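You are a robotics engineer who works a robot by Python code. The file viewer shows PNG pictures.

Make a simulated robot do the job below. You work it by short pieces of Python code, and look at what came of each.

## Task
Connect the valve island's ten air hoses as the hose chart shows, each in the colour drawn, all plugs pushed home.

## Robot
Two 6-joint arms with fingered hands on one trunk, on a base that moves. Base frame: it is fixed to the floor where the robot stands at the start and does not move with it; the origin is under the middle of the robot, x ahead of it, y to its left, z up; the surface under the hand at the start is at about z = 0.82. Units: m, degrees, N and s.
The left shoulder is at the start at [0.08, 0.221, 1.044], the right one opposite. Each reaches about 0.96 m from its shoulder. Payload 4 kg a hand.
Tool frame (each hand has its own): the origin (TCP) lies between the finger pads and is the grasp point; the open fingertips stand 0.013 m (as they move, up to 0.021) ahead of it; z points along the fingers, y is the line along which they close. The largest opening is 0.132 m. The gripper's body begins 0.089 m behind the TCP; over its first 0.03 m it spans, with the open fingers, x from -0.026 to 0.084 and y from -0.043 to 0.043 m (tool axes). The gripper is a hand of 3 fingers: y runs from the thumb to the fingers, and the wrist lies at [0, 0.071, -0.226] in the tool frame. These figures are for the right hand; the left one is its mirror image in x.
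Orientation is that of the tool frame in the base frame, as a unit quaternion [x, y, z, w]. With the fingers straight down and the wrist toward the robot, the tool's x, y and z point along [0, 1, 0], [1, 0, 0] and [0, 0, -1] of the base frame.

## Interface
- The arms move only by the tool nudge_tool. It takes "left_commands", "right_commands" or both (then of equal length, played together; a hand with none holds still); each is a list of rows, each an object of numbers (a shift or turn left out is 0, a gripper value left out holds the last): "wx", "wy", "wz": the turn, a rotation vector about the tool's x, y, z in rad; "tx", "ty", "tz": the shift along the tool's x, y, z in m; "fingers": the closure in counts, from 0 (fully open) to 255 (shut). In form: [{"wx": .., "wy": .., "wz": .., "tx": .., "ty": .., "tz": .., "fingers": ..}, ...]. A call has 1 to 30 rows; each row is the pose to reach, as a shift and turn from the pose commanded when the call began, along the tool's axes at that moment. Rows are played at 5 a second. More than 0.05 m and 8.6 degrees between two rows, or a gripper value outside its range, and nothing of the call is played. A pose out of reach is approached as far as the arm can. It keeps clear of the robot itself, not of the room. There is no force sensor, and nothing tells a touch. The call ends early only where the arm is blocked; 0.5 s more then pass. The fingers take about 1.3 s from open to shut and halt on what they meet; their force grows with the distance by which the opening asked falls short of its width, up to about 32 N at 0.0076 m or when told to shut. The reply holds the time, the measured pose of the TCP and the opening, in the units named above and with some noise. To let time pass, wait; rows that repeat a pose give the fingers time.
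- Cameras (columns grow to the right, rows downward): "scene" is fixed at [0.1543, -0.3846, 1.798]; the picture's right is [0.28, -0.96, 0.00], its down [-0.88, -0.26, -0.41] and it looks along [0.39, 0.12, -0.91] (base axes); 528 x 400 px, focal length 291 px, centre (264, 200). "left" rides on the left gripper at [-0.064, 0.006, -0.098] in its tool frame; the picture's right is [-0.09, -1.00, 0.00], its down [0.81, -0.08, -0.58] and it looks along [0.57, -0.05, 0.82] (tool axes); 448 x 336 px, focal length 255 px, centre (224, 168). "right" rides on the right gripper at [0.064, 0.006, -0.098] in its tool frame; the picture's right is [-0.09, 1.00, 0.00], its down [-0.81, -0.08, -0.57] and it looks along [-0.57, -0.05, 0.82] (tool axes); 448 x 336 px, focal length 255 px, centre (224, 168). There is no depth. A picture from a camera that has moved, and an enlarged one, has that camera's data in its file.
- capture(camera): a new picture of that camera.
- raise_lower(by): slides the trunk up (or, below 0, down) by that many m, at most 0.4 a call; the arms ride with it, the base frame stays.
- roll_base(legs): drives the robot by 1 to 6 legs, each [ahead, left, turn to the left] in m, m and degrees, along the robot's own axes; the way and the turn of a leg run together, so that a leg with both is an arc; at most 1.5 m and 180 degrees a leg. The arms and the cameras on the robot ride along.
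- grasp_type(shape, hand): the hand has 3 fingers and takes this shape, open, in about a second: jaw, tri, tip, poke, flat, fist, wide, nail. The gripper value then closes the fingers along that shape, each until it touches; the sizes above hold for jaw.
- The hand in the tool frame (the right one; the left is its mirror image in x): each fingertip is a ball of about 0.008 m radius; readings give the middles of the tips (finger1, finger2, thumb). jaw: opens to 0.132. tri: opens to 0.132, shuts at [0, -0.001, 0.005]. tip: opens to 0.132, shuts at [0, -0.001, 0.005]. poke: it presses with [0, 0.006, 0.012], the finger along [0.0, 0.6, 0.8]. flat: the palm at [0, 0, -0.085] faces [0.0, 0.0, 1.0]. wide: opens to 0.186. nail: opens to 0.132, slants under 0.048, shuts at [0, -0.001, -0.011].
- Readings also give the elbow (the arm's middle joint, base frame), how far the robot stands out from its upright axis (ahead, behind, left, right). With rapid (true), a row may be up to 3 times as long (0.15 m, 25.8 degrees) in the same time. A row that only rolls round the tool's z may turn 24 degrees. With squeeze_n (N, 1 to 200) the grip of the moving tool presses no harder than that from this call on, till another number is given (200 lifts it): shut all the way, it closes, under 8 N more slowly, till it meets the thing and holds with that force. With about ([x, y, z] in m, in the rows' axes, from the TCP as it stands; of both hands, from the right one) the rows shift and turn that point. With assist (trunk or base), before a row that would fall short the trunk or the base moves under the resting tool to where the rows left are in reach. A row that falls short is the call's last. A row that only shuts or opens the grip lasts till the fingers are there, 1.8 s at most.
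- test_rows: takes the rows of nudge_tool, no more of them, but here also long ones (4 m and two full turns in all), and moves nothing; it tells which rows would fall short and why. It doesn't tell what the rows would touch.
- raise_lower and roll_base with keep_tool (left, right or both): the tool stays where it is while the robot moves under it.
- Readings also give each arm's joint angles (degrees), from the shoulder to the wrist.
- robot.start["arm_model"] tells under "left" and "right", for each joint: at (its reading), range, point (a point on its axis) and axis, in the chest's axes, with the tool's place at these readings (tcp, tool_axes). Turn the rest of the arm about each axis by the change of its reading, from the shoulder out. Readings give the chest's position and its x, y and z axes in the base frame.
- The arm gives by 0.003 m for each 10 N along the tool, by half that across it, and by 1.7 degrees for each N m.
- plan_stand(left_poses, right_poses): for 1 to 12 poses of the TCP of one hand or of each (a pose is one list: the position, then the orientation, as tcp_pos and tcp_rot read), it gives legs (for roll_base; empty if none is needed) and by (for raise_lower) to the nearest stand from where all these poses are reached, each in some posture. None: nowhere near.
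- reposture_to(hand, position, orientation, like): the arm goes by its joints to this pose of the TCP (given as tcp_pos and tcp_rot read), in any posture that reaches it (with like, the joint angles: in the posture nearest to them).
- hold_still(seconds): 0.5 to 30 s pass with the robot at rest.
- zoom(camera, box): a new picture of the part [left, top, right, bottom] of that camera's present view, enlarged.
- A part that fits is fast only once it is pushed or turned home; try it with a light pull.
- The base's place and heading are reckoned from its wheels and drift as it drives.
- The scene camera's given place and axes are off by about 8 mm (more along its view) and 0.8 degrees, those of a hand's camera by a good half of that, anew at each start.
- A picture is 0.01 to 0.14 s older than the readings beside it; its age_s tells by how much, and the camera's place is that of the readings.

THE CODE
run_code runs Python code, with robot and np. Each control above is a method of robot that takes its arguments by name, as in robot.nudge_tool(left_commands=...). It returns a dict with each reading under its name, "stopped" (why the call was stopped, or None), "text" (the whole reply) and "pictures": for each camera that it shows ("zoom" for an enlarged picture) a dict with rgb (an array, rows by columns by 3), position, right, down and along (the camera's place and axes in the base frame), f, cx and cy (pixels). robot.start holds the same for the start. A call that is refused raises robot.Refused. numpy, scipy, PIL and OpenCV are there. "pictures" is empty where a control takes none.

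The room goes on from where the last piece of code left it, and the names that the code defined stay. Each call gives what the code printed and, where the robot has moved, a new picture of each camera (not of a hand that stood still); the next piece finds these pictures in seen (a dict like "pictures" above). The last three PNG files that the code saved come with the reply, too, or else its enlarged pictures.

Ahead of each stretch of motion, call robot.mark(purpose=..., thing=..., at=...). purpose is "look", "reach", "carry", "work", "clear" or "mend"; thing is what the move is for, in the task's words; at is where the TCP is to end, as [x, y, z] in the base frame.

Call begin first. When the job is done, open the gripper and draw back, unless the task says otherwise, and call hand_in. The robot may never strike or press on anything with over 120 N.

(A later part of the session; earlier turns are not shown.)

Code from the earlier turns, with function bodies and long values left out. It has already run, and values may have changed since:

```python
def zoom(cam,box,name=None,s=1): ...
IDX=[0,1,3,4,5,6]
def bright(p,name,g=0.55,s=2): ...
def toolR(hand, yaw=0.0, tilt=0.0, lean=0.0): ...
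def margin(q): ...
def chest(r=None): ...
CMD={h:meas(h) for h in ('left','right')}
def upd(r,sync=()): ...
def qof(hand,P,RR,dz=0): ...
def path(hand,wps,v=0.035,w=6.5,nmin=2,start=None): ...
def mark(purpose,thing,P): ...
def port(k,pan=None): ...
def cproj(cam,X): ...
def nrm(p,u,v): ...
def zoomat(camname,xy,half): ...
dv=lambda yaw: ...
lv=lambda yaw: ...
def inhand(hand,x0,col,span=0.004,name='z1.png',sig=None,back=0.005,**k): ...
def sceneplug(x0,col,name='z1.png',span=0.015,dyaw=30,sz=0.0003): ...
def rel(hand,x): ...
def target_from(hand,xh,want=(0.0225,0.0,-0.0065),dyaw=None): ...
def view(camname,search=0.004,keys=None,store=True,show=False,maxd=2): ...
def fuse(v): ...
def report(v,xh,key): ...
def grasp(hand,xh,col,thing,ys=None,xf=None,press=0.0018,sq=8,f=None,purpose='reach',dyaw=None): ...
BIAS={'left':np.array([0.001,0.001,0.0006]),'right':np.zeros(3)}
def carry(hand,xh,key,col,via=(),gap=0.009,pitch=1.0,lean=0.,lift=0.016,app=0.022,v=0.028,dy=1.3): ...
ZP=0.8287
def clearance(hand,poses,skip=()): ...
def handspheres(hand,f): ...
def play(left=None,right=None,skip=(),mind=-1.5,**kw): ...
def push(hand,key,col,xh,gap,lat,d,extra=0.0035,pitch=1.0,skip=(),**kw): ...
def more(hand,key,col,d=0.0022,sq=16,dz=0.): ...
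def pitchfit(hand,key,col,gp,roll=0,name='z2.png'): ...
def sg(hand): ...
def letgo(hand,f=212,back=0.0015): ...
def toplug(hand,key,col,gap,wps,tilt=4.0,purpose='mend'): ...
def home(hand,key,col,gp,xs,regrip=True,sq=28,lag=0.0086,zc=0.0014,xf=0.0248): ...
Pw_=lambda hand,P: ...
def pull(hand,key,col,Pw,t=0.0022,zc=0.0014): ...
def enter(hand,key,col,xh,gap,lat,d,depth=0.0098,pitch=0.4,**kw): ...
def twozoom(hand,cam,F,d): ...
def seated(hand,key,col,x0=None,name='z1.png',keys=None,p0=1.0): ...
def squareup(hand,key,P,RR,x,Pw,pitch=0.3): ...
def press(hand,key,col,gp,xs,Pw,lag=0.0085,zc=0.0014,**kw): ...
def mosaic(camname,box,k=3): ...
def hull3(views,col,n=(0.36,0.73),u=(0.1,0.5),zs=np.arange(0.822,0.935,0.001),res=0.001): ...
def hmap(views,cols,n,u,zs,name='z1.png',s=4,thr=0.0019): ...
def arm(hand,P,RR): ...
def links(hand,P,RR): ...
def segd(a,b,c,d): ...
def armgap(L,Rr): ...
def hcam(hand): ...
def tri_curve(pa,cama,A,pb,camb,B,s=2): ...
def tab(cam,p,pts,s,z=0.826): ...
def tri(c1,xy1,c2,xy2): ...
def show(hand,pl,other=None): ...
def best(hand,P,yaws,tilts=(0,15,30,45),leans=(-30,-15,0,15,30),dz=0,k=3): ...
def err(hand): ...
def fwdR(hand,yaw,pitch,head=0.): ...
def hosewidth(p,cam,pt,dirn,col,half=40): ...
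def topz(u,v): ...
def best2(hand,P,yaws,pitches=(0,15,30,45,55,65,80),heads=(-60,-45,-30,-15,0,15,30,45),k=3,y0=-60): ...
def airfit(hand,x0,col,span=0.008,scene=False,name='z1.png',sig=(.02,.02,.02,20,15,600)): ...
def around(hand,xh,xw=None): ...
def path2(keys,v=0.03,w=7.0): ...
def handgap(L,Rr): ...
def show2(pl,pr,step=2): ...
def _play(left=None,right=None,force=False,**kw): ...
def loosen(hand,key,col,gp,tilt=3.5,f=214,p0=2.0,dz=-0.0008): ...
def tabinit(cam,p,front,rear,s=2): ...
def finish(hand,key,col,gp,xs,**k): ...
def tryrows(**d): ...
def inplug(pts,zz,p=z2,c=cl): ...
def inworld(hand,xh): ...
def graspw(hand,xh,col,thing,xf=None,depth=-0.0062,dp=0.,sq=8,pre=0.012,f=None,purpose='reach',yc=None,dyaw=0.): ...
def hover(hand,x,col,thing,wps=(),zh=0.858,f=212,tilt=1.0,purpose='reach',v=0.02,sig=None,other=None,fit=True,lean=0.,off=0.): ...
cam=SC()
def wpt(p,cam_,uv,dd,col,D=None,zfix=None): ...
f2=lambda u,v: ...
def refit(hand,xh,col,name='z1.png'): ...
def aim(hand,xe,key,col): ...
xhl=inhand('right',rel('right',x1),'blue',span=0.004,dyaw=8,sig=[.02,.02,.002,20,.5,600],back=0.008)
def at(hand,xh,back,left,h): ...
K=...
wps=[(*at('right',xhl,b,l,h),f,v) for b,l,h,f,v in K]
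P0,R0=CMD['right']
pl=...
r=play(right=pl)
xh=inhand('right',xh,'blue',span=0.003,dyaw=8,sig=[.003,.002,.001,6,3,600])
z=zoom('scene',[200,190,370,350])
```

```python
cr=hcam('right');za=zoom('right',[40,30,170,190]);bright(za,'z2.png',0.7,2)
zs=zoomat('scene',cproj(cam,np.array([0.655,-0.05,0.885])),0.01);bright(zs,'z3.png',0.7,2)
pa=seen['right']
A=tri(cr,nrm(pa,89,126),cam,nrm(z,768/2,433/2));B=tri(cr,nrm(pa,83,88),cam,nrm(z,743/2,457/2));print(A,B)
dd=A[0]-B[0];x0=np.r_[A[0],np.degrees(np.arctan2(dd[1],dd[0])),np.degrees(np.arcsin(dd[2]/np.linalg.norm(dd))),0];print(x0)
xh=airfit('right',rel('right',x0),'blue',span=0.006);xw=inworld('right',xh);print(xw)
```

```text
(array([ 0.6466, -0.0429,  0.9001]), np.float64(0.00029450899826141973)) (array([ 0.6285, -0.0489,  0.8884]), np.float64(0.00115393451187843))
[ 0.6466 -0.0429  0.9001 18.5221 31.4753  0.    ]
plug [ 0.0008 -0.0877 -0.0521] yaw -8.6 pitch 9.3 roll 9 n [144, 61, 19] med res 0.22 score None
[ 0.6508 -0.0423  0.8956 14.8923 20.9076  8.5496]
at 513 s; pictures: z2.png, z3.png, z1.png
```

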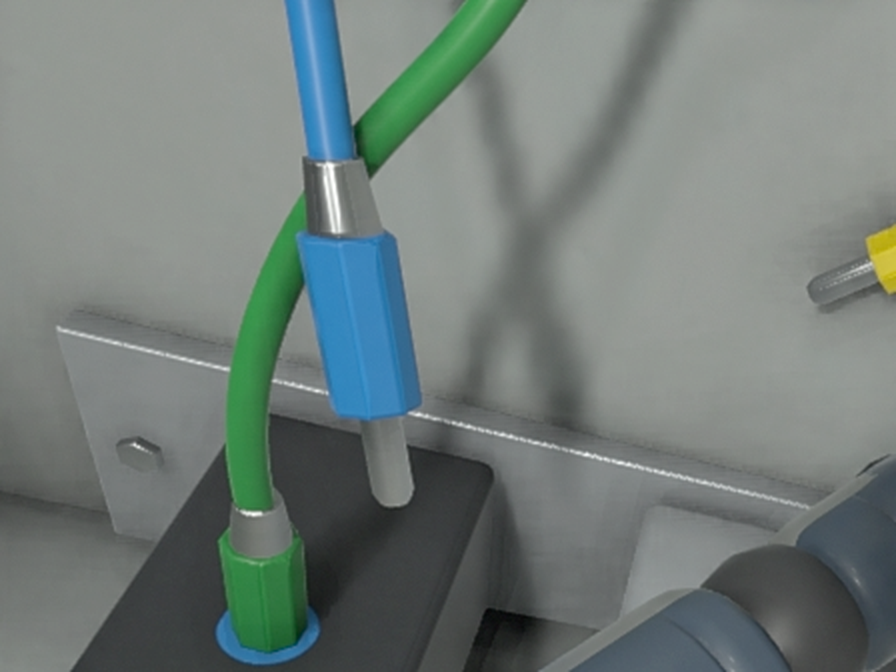

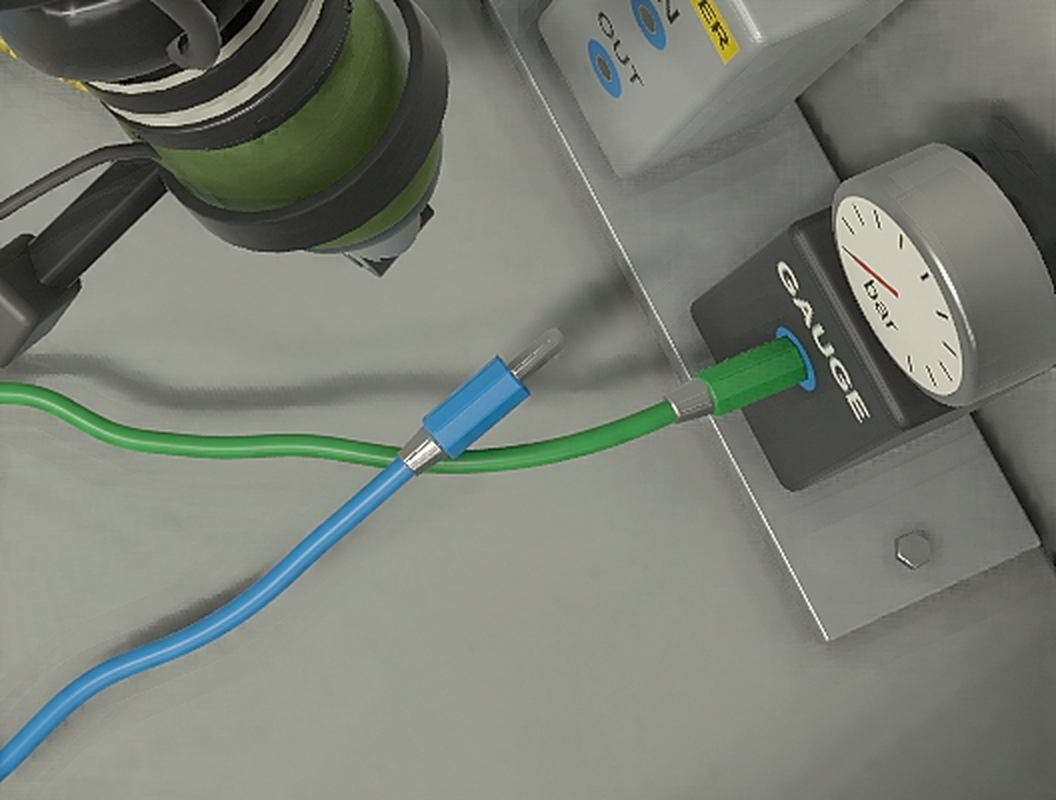

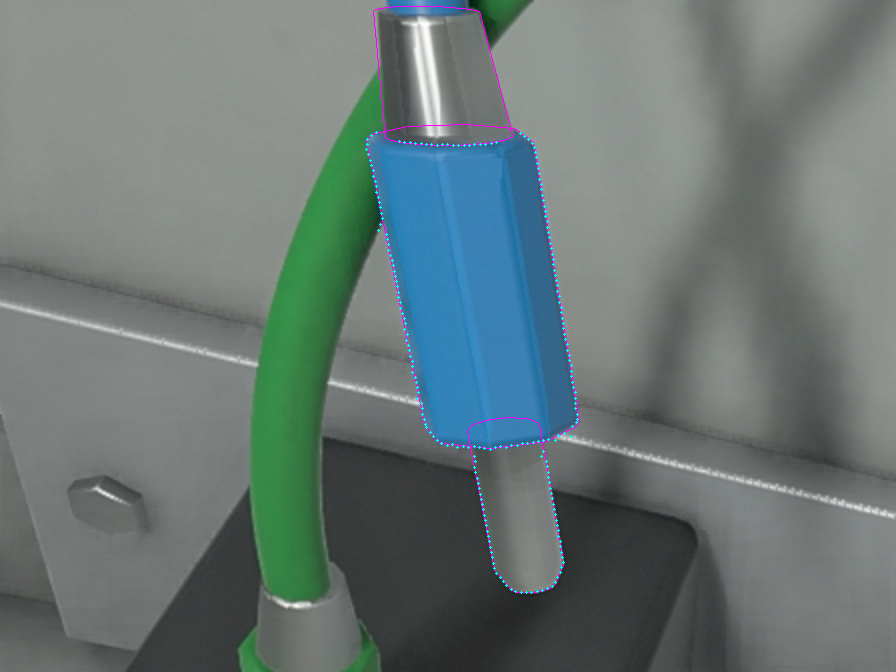

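```python
def poseat(hand,xw,xf=0.0195,depth=-0.0042,lean=0.,up=0.):
    Rg=toolR(hand,xw[3],xw[4],lean);Hh=Rg@toolR(hand).T
    return xw[:3]-Hh@np.array([xf,0.0007*sg(hand),depth-up]),Rg
print(toolR('right',0,0,10)@[0,-1,0],sg('right'))
P1,R1=poseat('right',xw,lean=-10,up=0.026);P1=P1-BIAS['right']
print(R1@[0,-1,0],margin(qof('right',P1,R1)))
P0,R0=CMD['right']
pl=path('right',[([0.612,-0.02,0.944],toolR('right',19,17,-5),215,0.02),(P1,R1,212,0.015)])
mark('mend','blue hose plug for 3A',P1);r=play(right=pl)
xh=airfit('right',rel('right',xw),'blue',span=0.005,sig=(.004,.004,.003,6,4,600));print(inworld('right',xh))
```

```text
[ 0.     -0.9848 -0.1736] -1
[ 0.2531 -0.9517  0.1736] 39.750059961399145
right at [ 0.6218 -0.0462  0.9172] err mm [-0.6  1.1 -0.2] deg [-0.03  0.07  0.3 ] open 0.0223
plug [ 0.0183 -0.0013 -0.0294] yaw -4.0 pitch -1.2 roll 19 n [131, 46, 24] med res 0.31 score None
[ 0.6497 -0.0437  0.8968 14.5657 20.0049 19.331 ]
at 514 s; pictures: scene, right, z1.png
```

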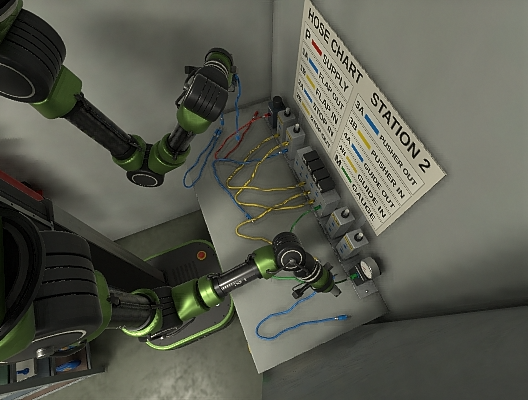

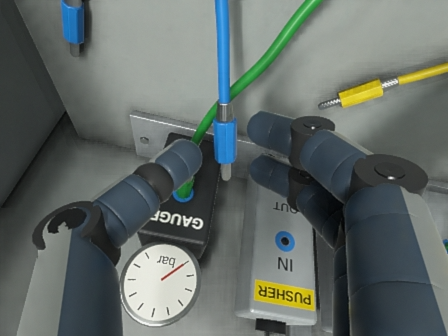

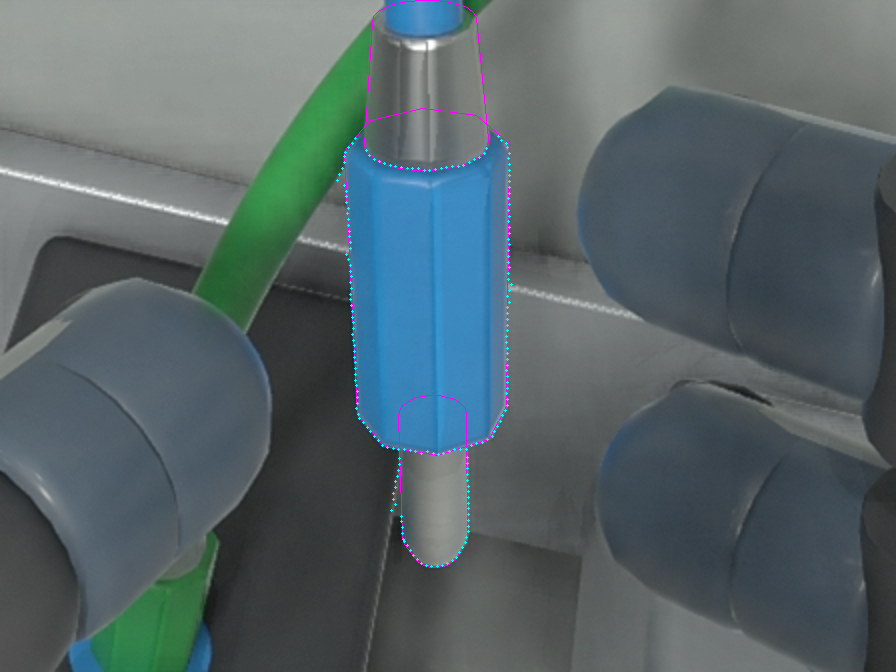

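```python
xh=graspw('right',xh,'blue','blue hose plug for 3A',xf=0.0205,depth=-0.0040,sq=10,purpose='mend',dyaw=-2.0)
xh=refit('right',xh,'blue')
```

```text
right at [ 0.6289 -0.0486  0.8924] err mm [-1.3  0.8 -1.2] deg [-0.1   0.24  0.16] open 0.0067
[[0.0121, 0.0111, 0.0062], [-0.0123, 0.0118, 0.0051], [-0.0003, -0.0119, 0.0041]]
plug [ 0.0221 -0.001  -0.0063] yaw -3.7 pitch -0.2 roll 22 n [89, 40, 23] med res 0.44 score 0.83
plug [ 0.0221 -0.001  -0.0063] yaw -3.8 pitch -0.2 roll 22 n [89, 40, 23] med res 0.43 score None
at 517 s; pictures: scene, right, z1.png
```

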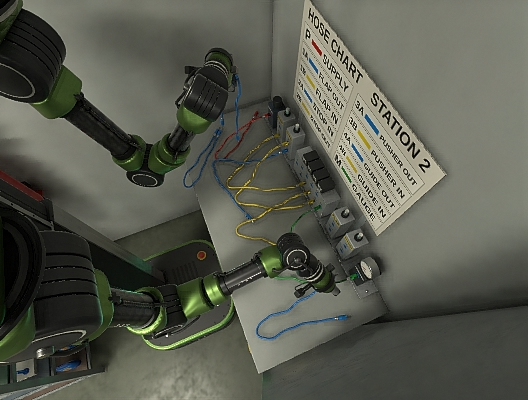

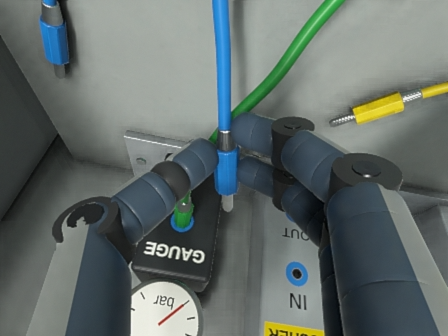

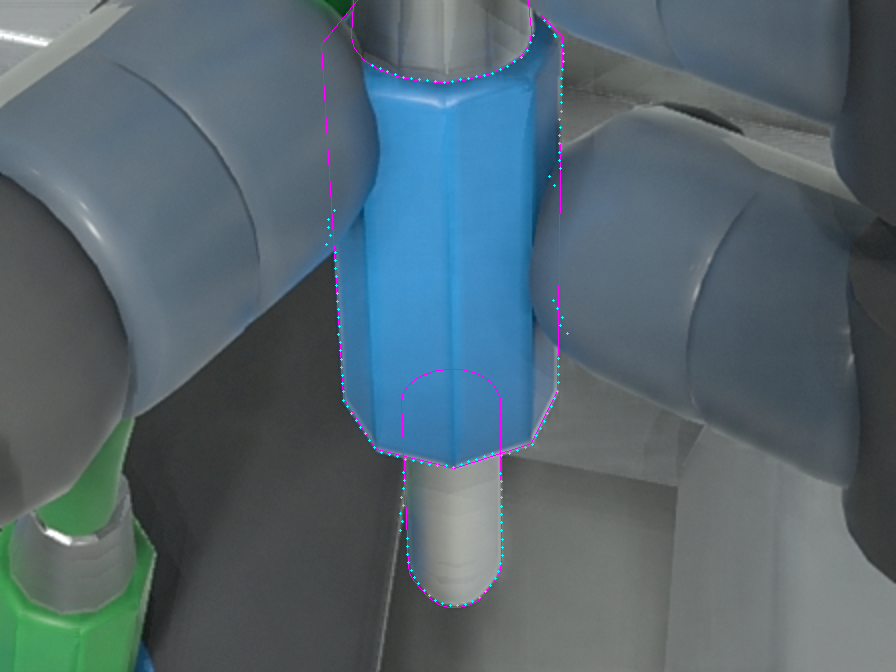

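```python
P0,R0=CMD['right']
pl=path('right',[([0.617,-0.040,0.912],toolR('right',18,20,-9),255,0.01),([0.598,0.01,0.94],toolR('right',26,20,-7),255,0.016),([0.588,0.09,0.948],toolR('right',38,16,-4),255,0.018)])
print(min(margin(qof('right',a[0],a[1])) for a in pl))
mark('carry','blue hose plug to 3A',port('3A')-[0.045,0,0]);r=play(right=pl);print(r['right_fingertips'])
xh=inhand('right',xh,'blue',span=0.003,dyaw=8,sig=[.003,.002,.001,6,3,600])
z=zoom('scene',[200,190,370,350]);bright(z,'z2.png',0.7,2)
```

```text
29.856564447807244
right at [0.5844 0.0926 0.9483] err mm [-3.6  2.6  0.3] deg [-0.43  0.1   0.09] open 0.0067
[[0.0121, 0.0111, 0.0062], [-0.0123, 0.0118, 0.0051], [-0.0003, -0.0119, 0.0041]]
plug [ 0.0225 -0.0009 -0.0067] yaw -3.5 pitch 0.2 roll 19 n [90, 40, 23] med res 0.38 score 0.79
at 520 s; pictures: scene, right, z1.png, z2.png
```

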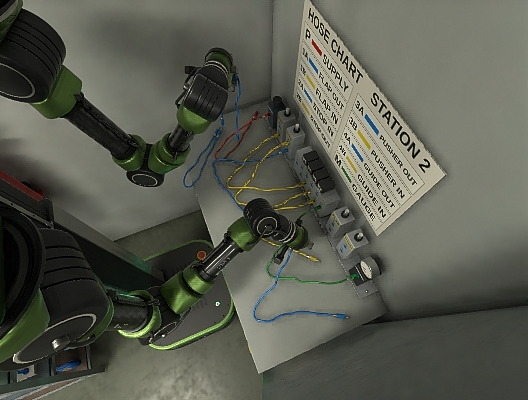

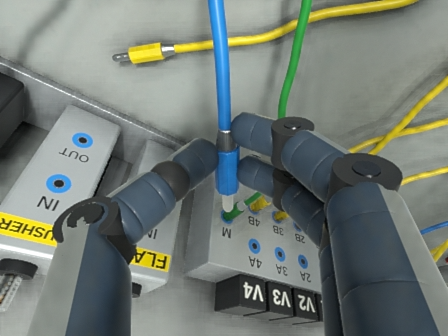

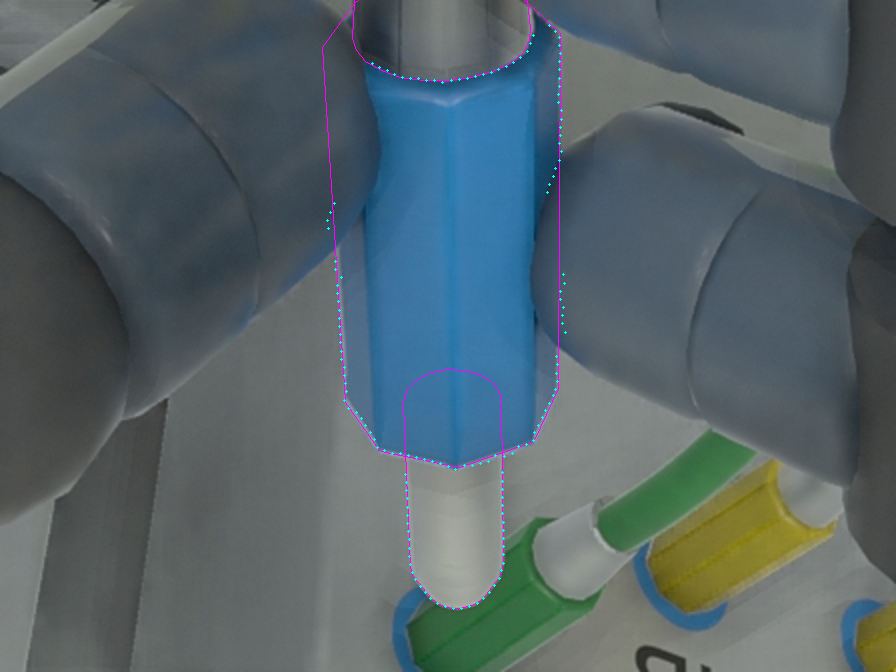

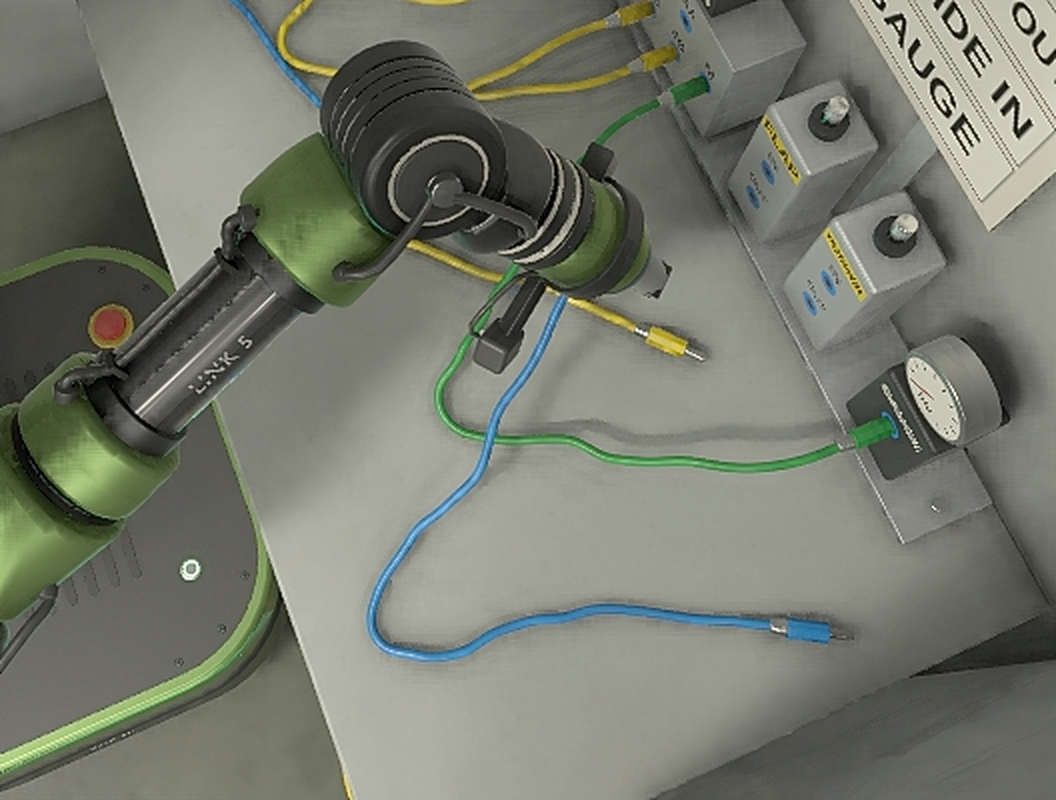

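```python
via=[([0.607,0.185,0.946],toolR('right',42,14,-2)),([0.635,0.245,0.935],toolR('right',26,9,-1))]
xh,gap,lat,d=carry('right',xh,'3A','blue',via=via,dy=0.0,v=0.016,app=0.016,lift=0,pitch=2.0)
z=zoom('scene',[200,190,370,350]);bright(z,'z2.png',0.7,2)
```

```text
right at [0.6762 0.2584 0.9205] err mm [-2.3  1.3 -1.6] deg [-0.02  0.33  0.17] open 0.0067
[[0.0118, 0.0114, 0.0047], [-0.0123, 0.0118, 0.0051], [-0.0003, -0.0119, 0.0041]]
plug [ 0.0233 -0.0006 -0.0077] yaw -3.0 pitch 1.0 roll 13 n [88, 41, 21] med res 0.29 score None
right {'P': [0.33, -0.52, 8.417, 54], 'FLAP OUT': [0.44, -0.98, 8.504, 113], '2A': [0.1, -0.91, 8.602, 55], '3A': [-0.13, -0.97, 8.549, 110], '4A': [-0.14, -0.91, 8.484, 68]}
3A tip gap 9.2 mm, off u 0.85 z 0.10, yaw 0.6 pitch 2.5; body gap 24.9 | hand-cmd [-1.8  2.  -0.6]
at 525 s; pictures: scene, right, z1.png, z2.png
```

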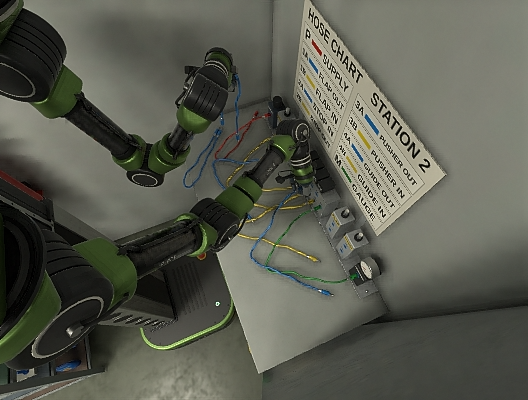

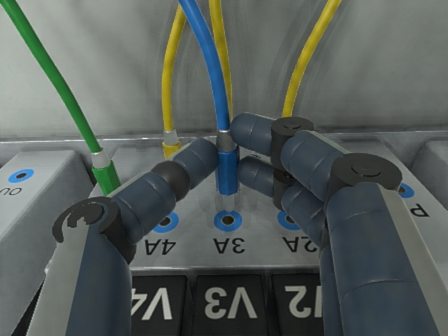

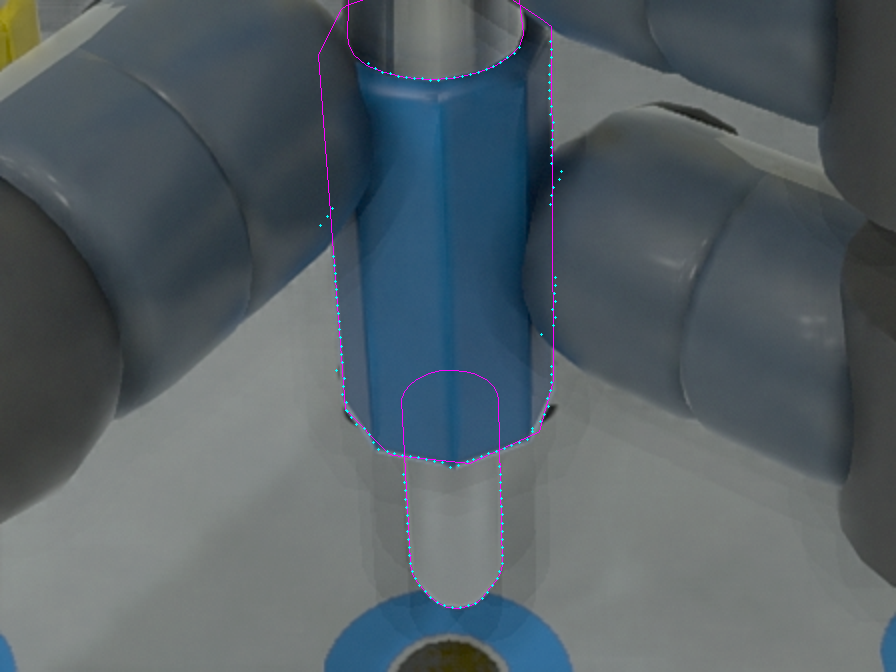

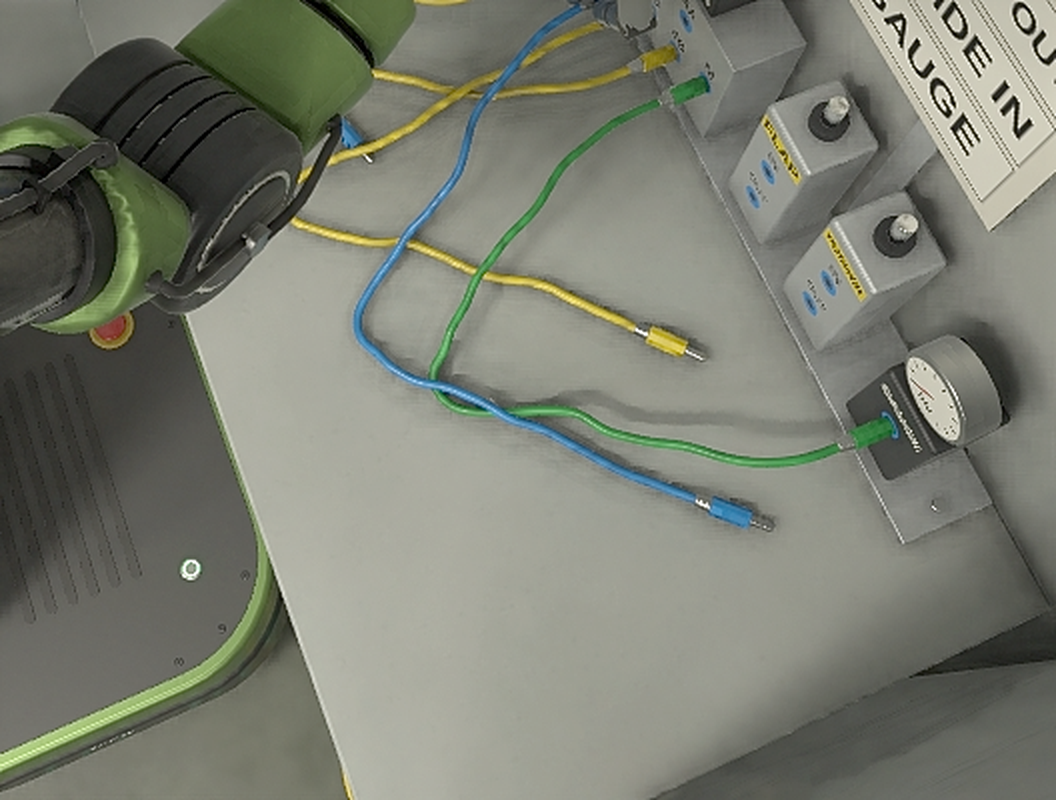

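```python
xq=xh.copy();xq[0]=0.0227;xq[2]=-0.0069;xq[4]=0.5
v=view('right',0.004);fuse(v);gap,lat,d=report(v,xq,'3A')
gp,xs,Pw=enter('right','3A','blue',xq,gap,lat,d,pitch=1.5)
```

```text
3A tip gap 9.8 mm, off u 0.81 z 0.76, yaw 0.6 pitch 1.9; body gap 25.5 | hand-cmd [-1.8  2.  -0.6]
right near: {'island': 7.0, 'valves': 12.4}
right at [0.6948 0.2578 0.9192] err mm [-3.4  1.3 -2.4] deg [-0.34  0.   -0.09] open 0.0068
[[0.012, 0.0113, 0.0059], [-0.0123, 0.0118, 0.0051], [-0.0003, -0.0119, 0.0041]]
3A body gap 6.8 mm off [ 0.1 -0.5] yaw 0.1 pitch 4.9 nfer 21 ring (8.541, 68) | in hand [22.3 -0.6 -5.8] [-2.8  3.6] hand-socket [-29.2  -0.    4.8] hand-cmd [-2.3  2.2 -1.8]
at 528 s; pictures: scene, right, z1.png
```

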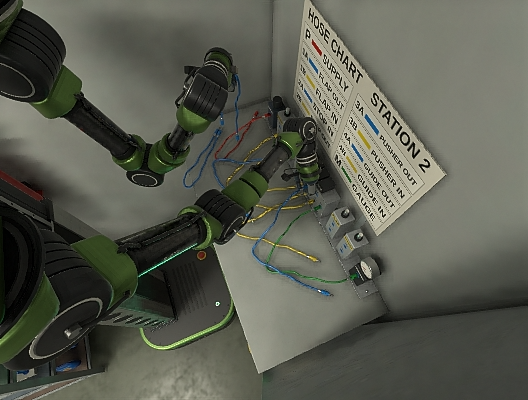

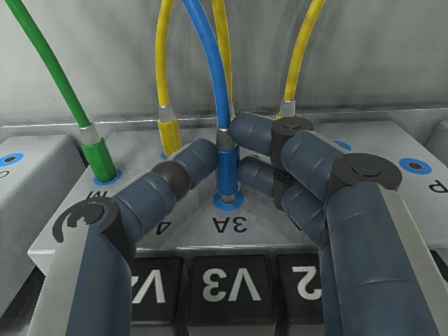

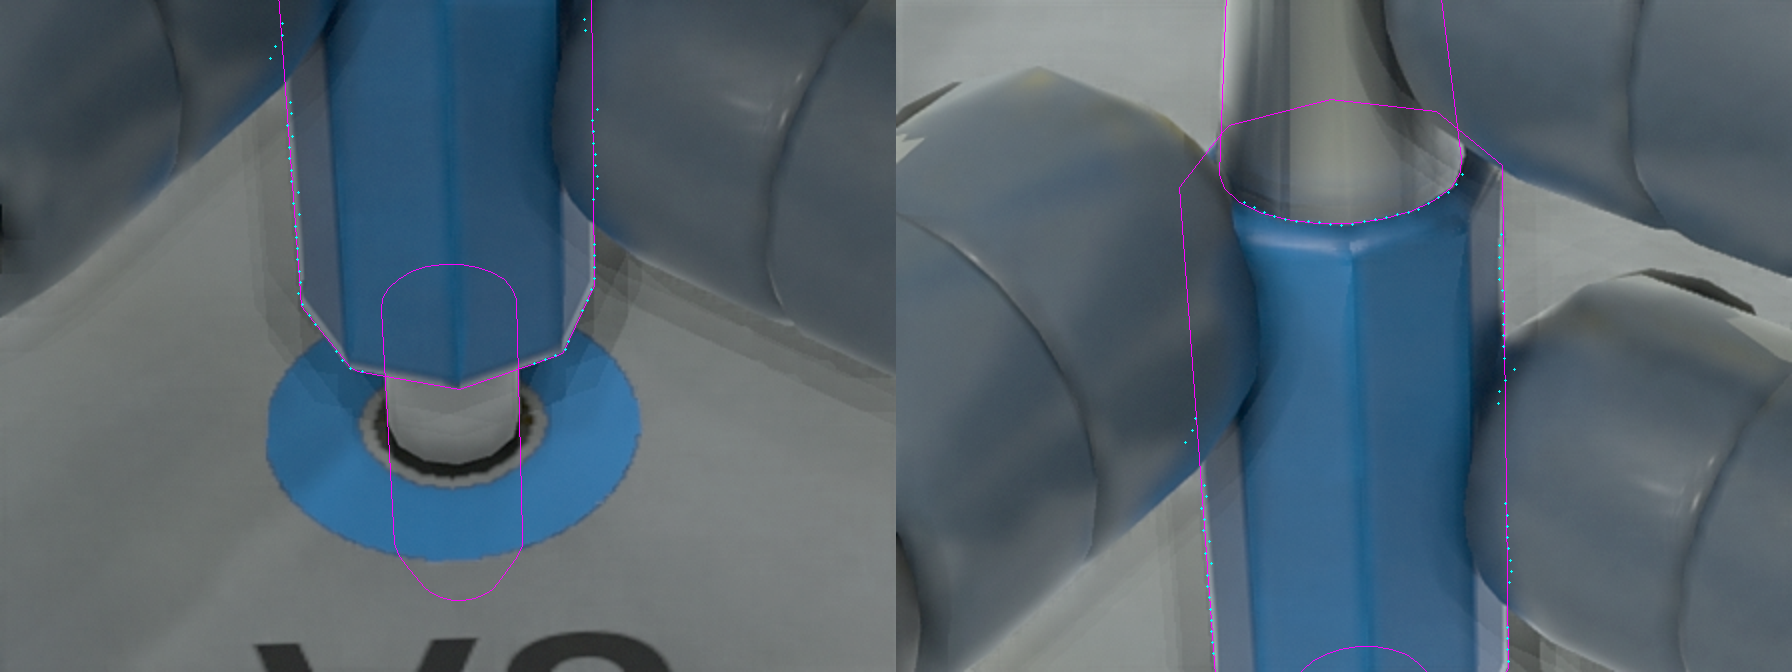

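```python
def seat(hand,key,col,gp,tilt=4.0,f=216,dz=-0.0033):
    gp,xs,Pw=loosen(hand,key,col,gp,tilt=tilt,dz=dz,f=f)
    if 0.003<gp<0.0095 and abs(xs[1])<0.0045 and -0.008<xs[2]<0 and 0.021<xs[0]<0.029: return finish(hand,key,col,gp,xs,sq=26)
    print('CHECK');return gp,xs,Pw
gp,xs,Pw=seat('right','3A','blue',gp)
```

```text
right near: {'island': 7.1, 'valves': 12.5}
right at [0.6932 0.2605 0.9171] err mm [-0.8  1.8 -0.8] deg [0.11 0.41 0.33] open 0.0208
3A body gap 6.8 mm off [-0.4 -0.6] yaw 2.8 pitch 6.0 nfer 24 ring (8.515, 68) | in hand [24.8 -3.6 -3.6] [0.  2.4] hand-socket [-31.9   2.3   1.4] hand-cmd [-0.7  2.4 -1.5]
at home: {'island': 3.8, 'valves': 9.8}
right near: {'island': -4.7, 'valves': 1.3}
right at [0.7015 0.2589 0.9186] err mm [-8.6  1.5 -3.6] deg [-0.39  0.92  0.06] open 0.0089
[[0.0124, 0.0075, 0.004], [-0.0122, 0.0093, 0.0049], [0.0001, -0.0129, 0.0031]]
3A body gap -0.7 mm off [-0.2  0.1] yaw 2.0 pitch -0.1 nfer 24 ring (8.513, 68) | in hand [23.8 -1.5 -3.9] [-0.6 -3. ] hand-socket [-23.3   0.5   2.7] hand-cmd [-8.3  1.8 -4.4]
right near: {'island': -3.5, 'valves': 2.5}
right at [0.6996 0.2577 0.9181] err mm [ 0.1  0.1 -2.7] deg [-0.19  0.26  0.06] open 0.0089
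3A body gap -0.7 mm off [-0.2  0.1] yaw 1.8 pitch -0.3 nfer 25 ring (8.526, 68) | in hand [24.7 -1.7 -4.5] [-0.9 -4. ] hand-socket [-24.3   0.7   3. ] hand-cmd [ 1.4  1.8 -2.8]
DONE 3A
at 534 s; pictures: scene, right, z1.png, z2.png
```

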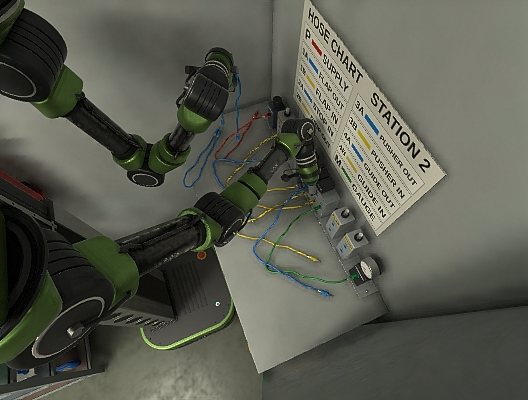

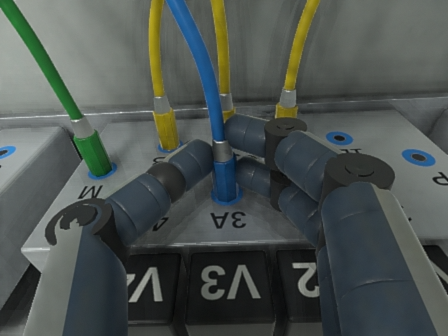

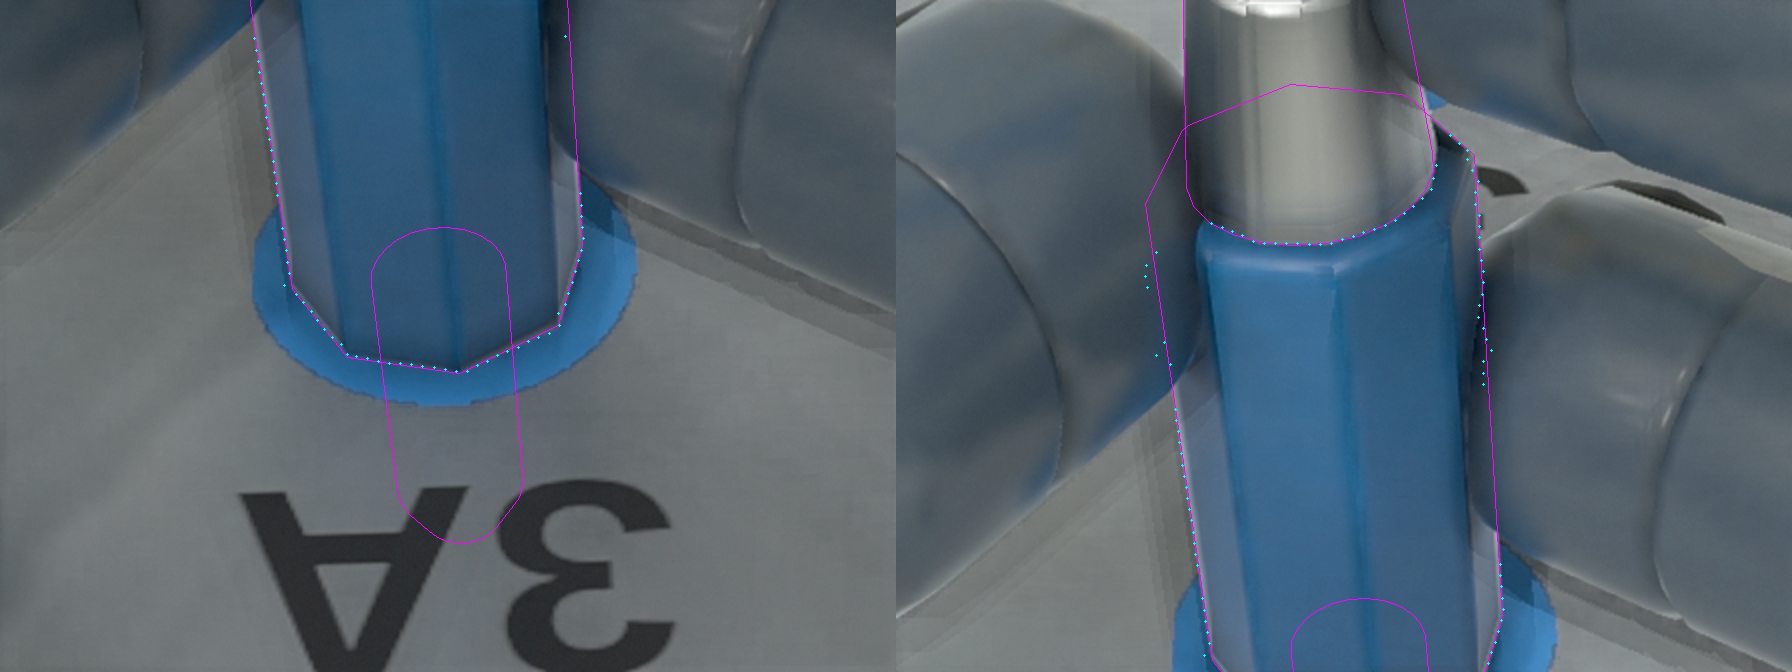

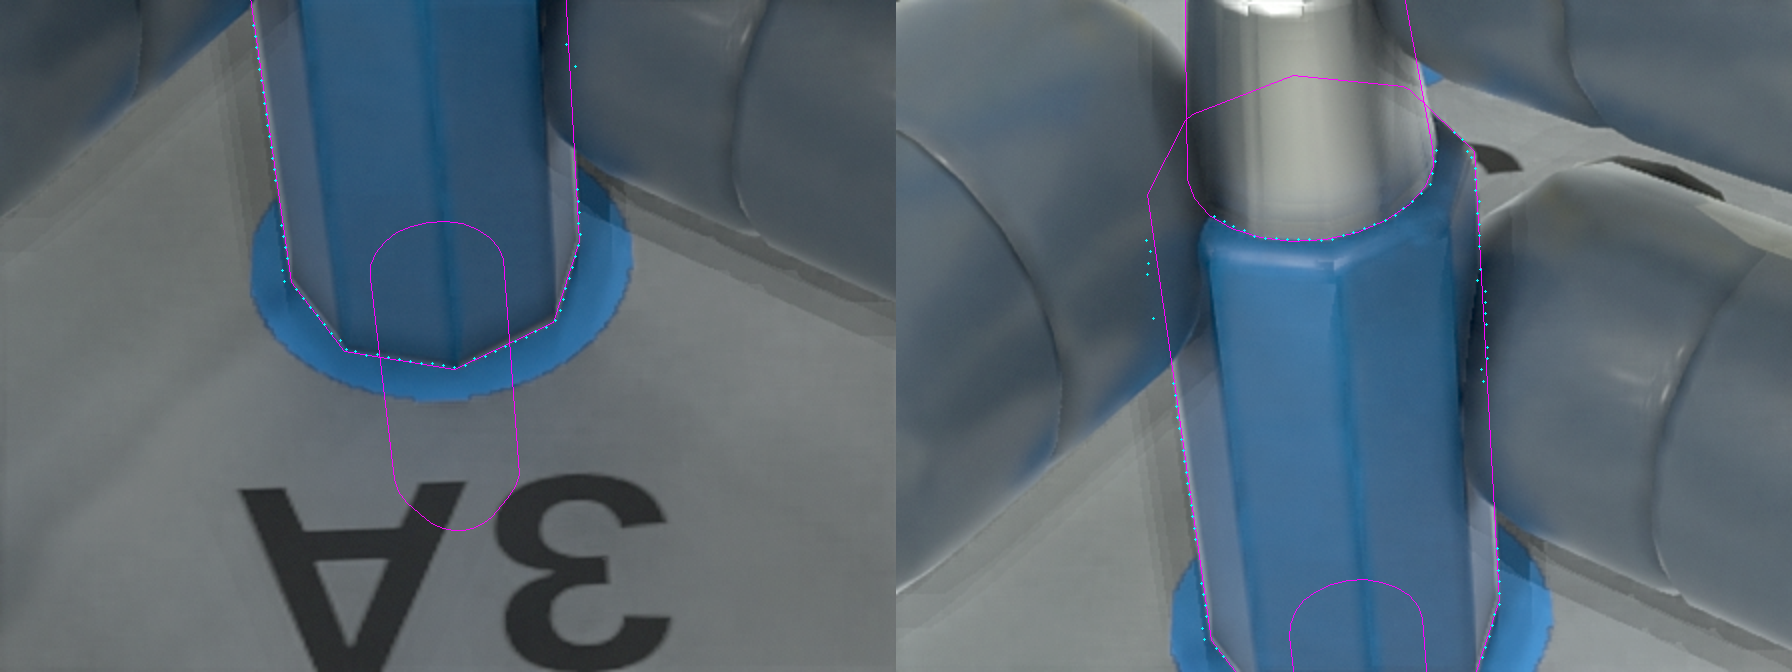

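```python
z=zoom('scene',[280,235,360,305]);bright(z,'z2.png',0.7,2)
xy=sceneplug(np.array([0.632,0.037,ZP,-45,0,0]),'yellow');xb=sceneplug(np.array([0.63,-0.083,ZP,-45,0,0]),'blue',name='z3.png',span=0.02)
for y in (-45,-25): print(margin(qof('right',np.array([0.615,0.05,0.836]),toolR('right',y,1))),margin(qof('right',np.array([0.615,-0.07,0.836]),toolR('right',y,1))),margin(qof('right',np.array([0.615,0.05,0.92]),toolR('right',y,5))))
```

```text
plug [0.6425 0.0339 0.8287] yaw -47.0 pitch 0.0 roll 2 n [61, 32, 0] med res 0.50 score 0.9
plug [ 0.6277 -0.0802  0.8287] yaw -42.7 pitch -0.0 roll -1 n [64, 32, 4] med res 0.30 score 0.88
-4.677463324792399 2.046172644099002 -15.746061830331314
3.5237009892919247 11.741503645342064 -5.888222736330221
at 534 s; pictures: z2.png, z1.png, z3.png
```

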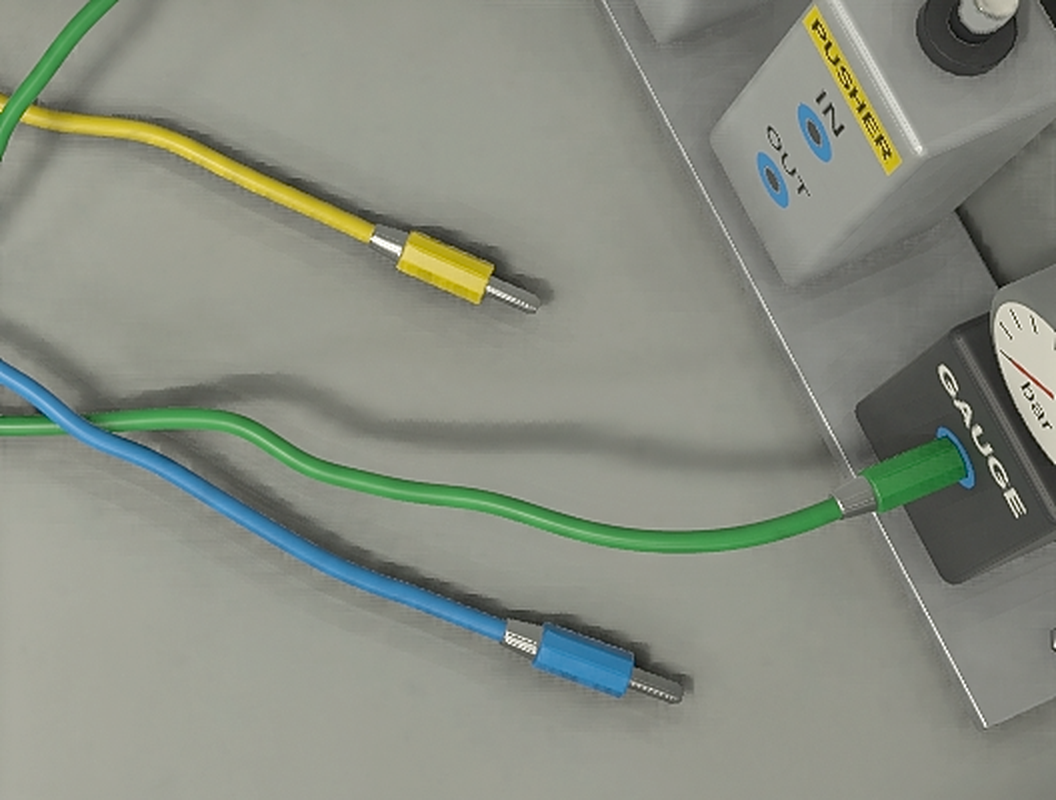

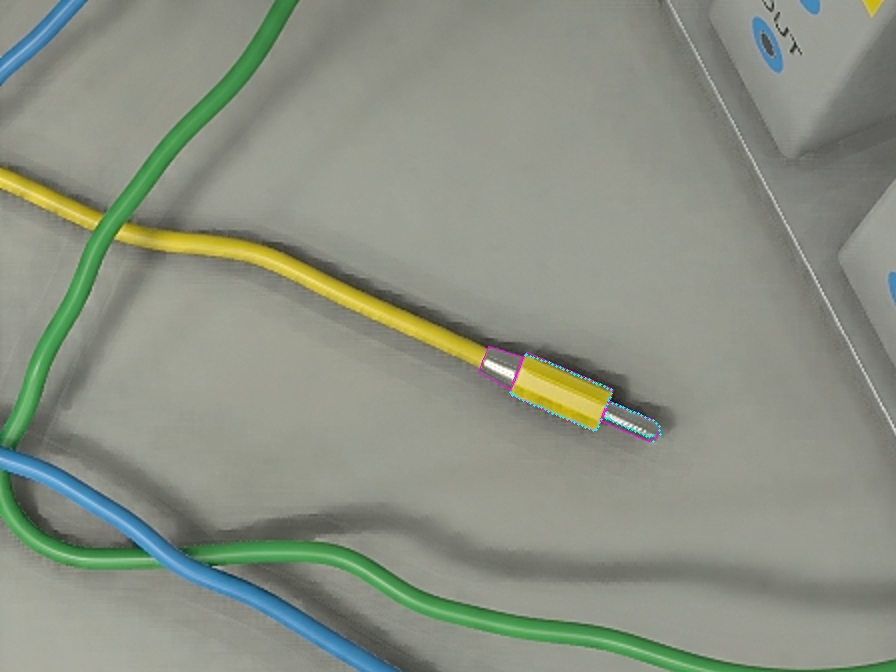

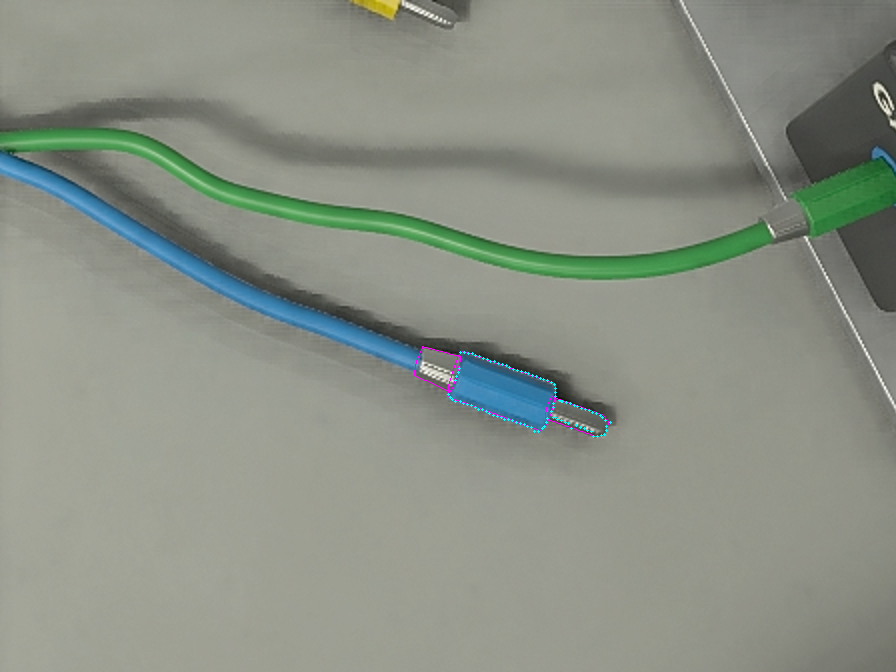

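```python
for dz in (0,0.04,0.07,0.1):
    o=[]
    for P,y,t,l in (([0.613,-0.066,0.836],-43,1,0),([0.613,-0.066,0.86],-43,1,0),([0.62,-0.05,0.93],-30,10,0),([0.645,0.10,0.836],-22,1,0),([0.645,0.10,0.86],-22,1,0),([0.71,0.023,0.87],2,3,0),([0.71,0.023,0.92],2,3,0),([0.71,0.103,0.87],2,3,0),([0.71,0.103,0.92],2,3,0),([0.71,0.221,0.92],2,3,0),([0.71,0.297,0.92],2,3,0)):
        o.append(round(margin(qof('right',np.array(P),toolR('right',y,t,l),dz))))
    print(dz,o)
for l in (-10,0,10): print(l,margin(qof('right',np.array([0.613,-0.066,0.836]),toolR('right',-43,1,l))),qof('right',np.array([0.613,-0.066,0.836]),toolR('right',-43,1,l))[IDX].round())
```

```text
0 [3, -1, 0, 5, 1, 23, 16, 19, 12, 9, 11]
0.04 [9, 5, 5, 12, 8, 28, 21, 25, 17, 15, 20]
0.07 [14, 10, 9, 18, 13, 33, 25, 30, 22, 20, -99]
0.1 [20, 15, 13, 26, 19, 38, 30, 29, 26, 25, -99]
-10 -0.6495508652972148 [   1.   24.   61.  -40. -116.  -56.]
0 2.5190041454503955 [   5.   19.   71.  -34. -112.  -58.]
10 6.62821300264936 [   8.   15.   78.  -26. -108.  -60.]
at 534 s; pictures: none, as the robot has not moved
```

```python
wps=letgo('right',f=214)
P0,R0=CMD['right'];play(right=path('right',[(P0+[-0.008,0,0.016],R0,214,0.012)]))
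r=robot.raise_lower(by=0.05);upd(r,('left','right'));print(chest()[0],CMD['right'][0],CMD['left'][0])
# thumb (19 mm right of the TCP) pushes the plug's middle
yw=-18;Rh=toolR('right',yw,2);c=xy[:3]-dv(xy[3])*0.012
t0=c-lv(xy[3])*0.024;t1=np.array([0.654,0.083,0])
H=lambda t,zz:np.r_[(t+lv(yw)*0.040)[:2],zz]
pl=path('right',[([0.635,0.17,0.955],toolR('right',-8,6),190,0.035),(H(t0,0.90),Rh,135,0.03),(H(t0,0.8395),Rh,135,0.016)])
show('right',pl[-6:])
print(t0,H(t0,0.84),H(t1,0.84))
```

```text
right near: {'island': 4.5, 'valves': 10.5, 'plug 3A': 2.5}
right at [0.7006 0.2599 0.92  ] err mm [-0.3  2.4 -0.8] deg [-0.19 -0.    0.17] open 0.0239
right near: {'island': 6.5, 'valves': 12.5, 'plug 3A': 2.5}
right at [0.6914 0.2593 0.9367] err mm [-1.6  1.8 -0.1] deg [-0.19 -0.    0.17] open 0.0223
[0.0855 0.2526 1.4937] [0.6928 0.2588 0.9851] [0.5607 0.5197 1.2746]
[0.629 0.065 0.904] [ -13.   17.   76.  -37. -109.  -67.] 6 {}
[0.629 0.064 0.889] [ -12.   18.   73.  -37. -108.  -65.] 7 {}
[0.629 0.064 0.874] [ -12.   18.   70.  -36. -106.  -64.] 9 {}
[0.629 0.064 0.859] [ -12.   19.   66.  -36. -103.  -62.] 12 {}
[0.629 0.064 0.846] [ -12.   19.   64.  -35. -101.  -61.] 14 {}
[0.629 0.064 0.84 ] [ -12.   19.   62.  -35. -100.  -60.] 15 {}
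[0.6167 0.0263 0.8287] [0.6291 0.0643 0.84  ] [0.6664 0.121  0.84  ]
at 538 s; pictures: scene, right, left
```

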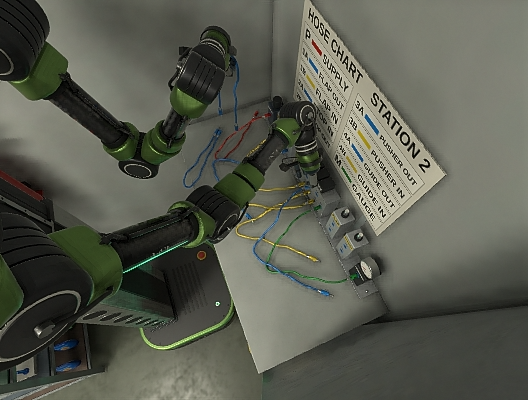

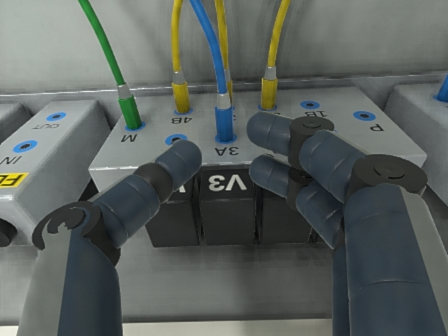

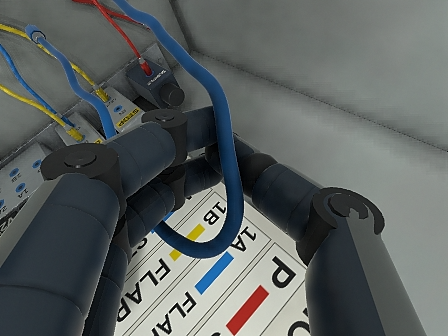

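```python
H=lambda t,zz:np.r_[(t+lv(yw)*0.027)[:2],zz]-BIAS['right']*[1,1,0]
t1=np.array([0.650,0.080,0])
pl=path('right',[([0.635,0.17,0.965],toolR('right',-6,8),200,0.035),(H(t0,0.90),toolR('right',-16,5),190,0.03),(H(t0,0.8395),Rh,190,0.016)])
mark('reach','yellow hose plug (move it out of the way)',H(t0,0.8395));r=play(right=pl)
mark('work','yellow hose plug (move it out of the way)',H(t1,0.8395))
r=play(right=path('right',[(H(t1,0.8395),Rh,190,0.012)]))
xh=hover('right',xb,'blue','blue hose plug for PUSHER OUT',[(H(t1,0.87)-lv(yw)*0.004,Rh,195,0.015),([0.63,0.06,0.925],toolR('right',-20,10),212,0.025),([0.603,-0.072,0.918],toolR('right',-38,8),212,0.025)],zh=0.860,v=0.014);print(inworld('right',xh))
z=zoom('scene',[260,215,360,305]);bright(z,'z2.png',0.7,2)
```

```text
right at [0.6232 0.0498 0.8399] err mm [-2.7 -0.4  0.4] deg [ 0.21  0.46 -0.13] open 0.033
right at [0.6568 0.103  0.8404] err mm [-2.3 -0.9  0.9] deg [ 0.13  0.32 -0.13] open 0.0331
right at [ 0.6113 -0.0697  0.8621] err mm [-2.2 -1.6  1.1] deg [-0.09  0.22 -0.28] open 0.0225
plug [ 0.0177  0.0023 -0.0379] yaw -13.9 pitch -1.4 roll -19 n [132, 47, 24] med res 0.63 score 0.87
[  0.6261  -0.0806   0.8245 -56.8689  -0.5065 -19.3821]
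at 547 s; pictures: scene, right, z1.png, z2.png
```

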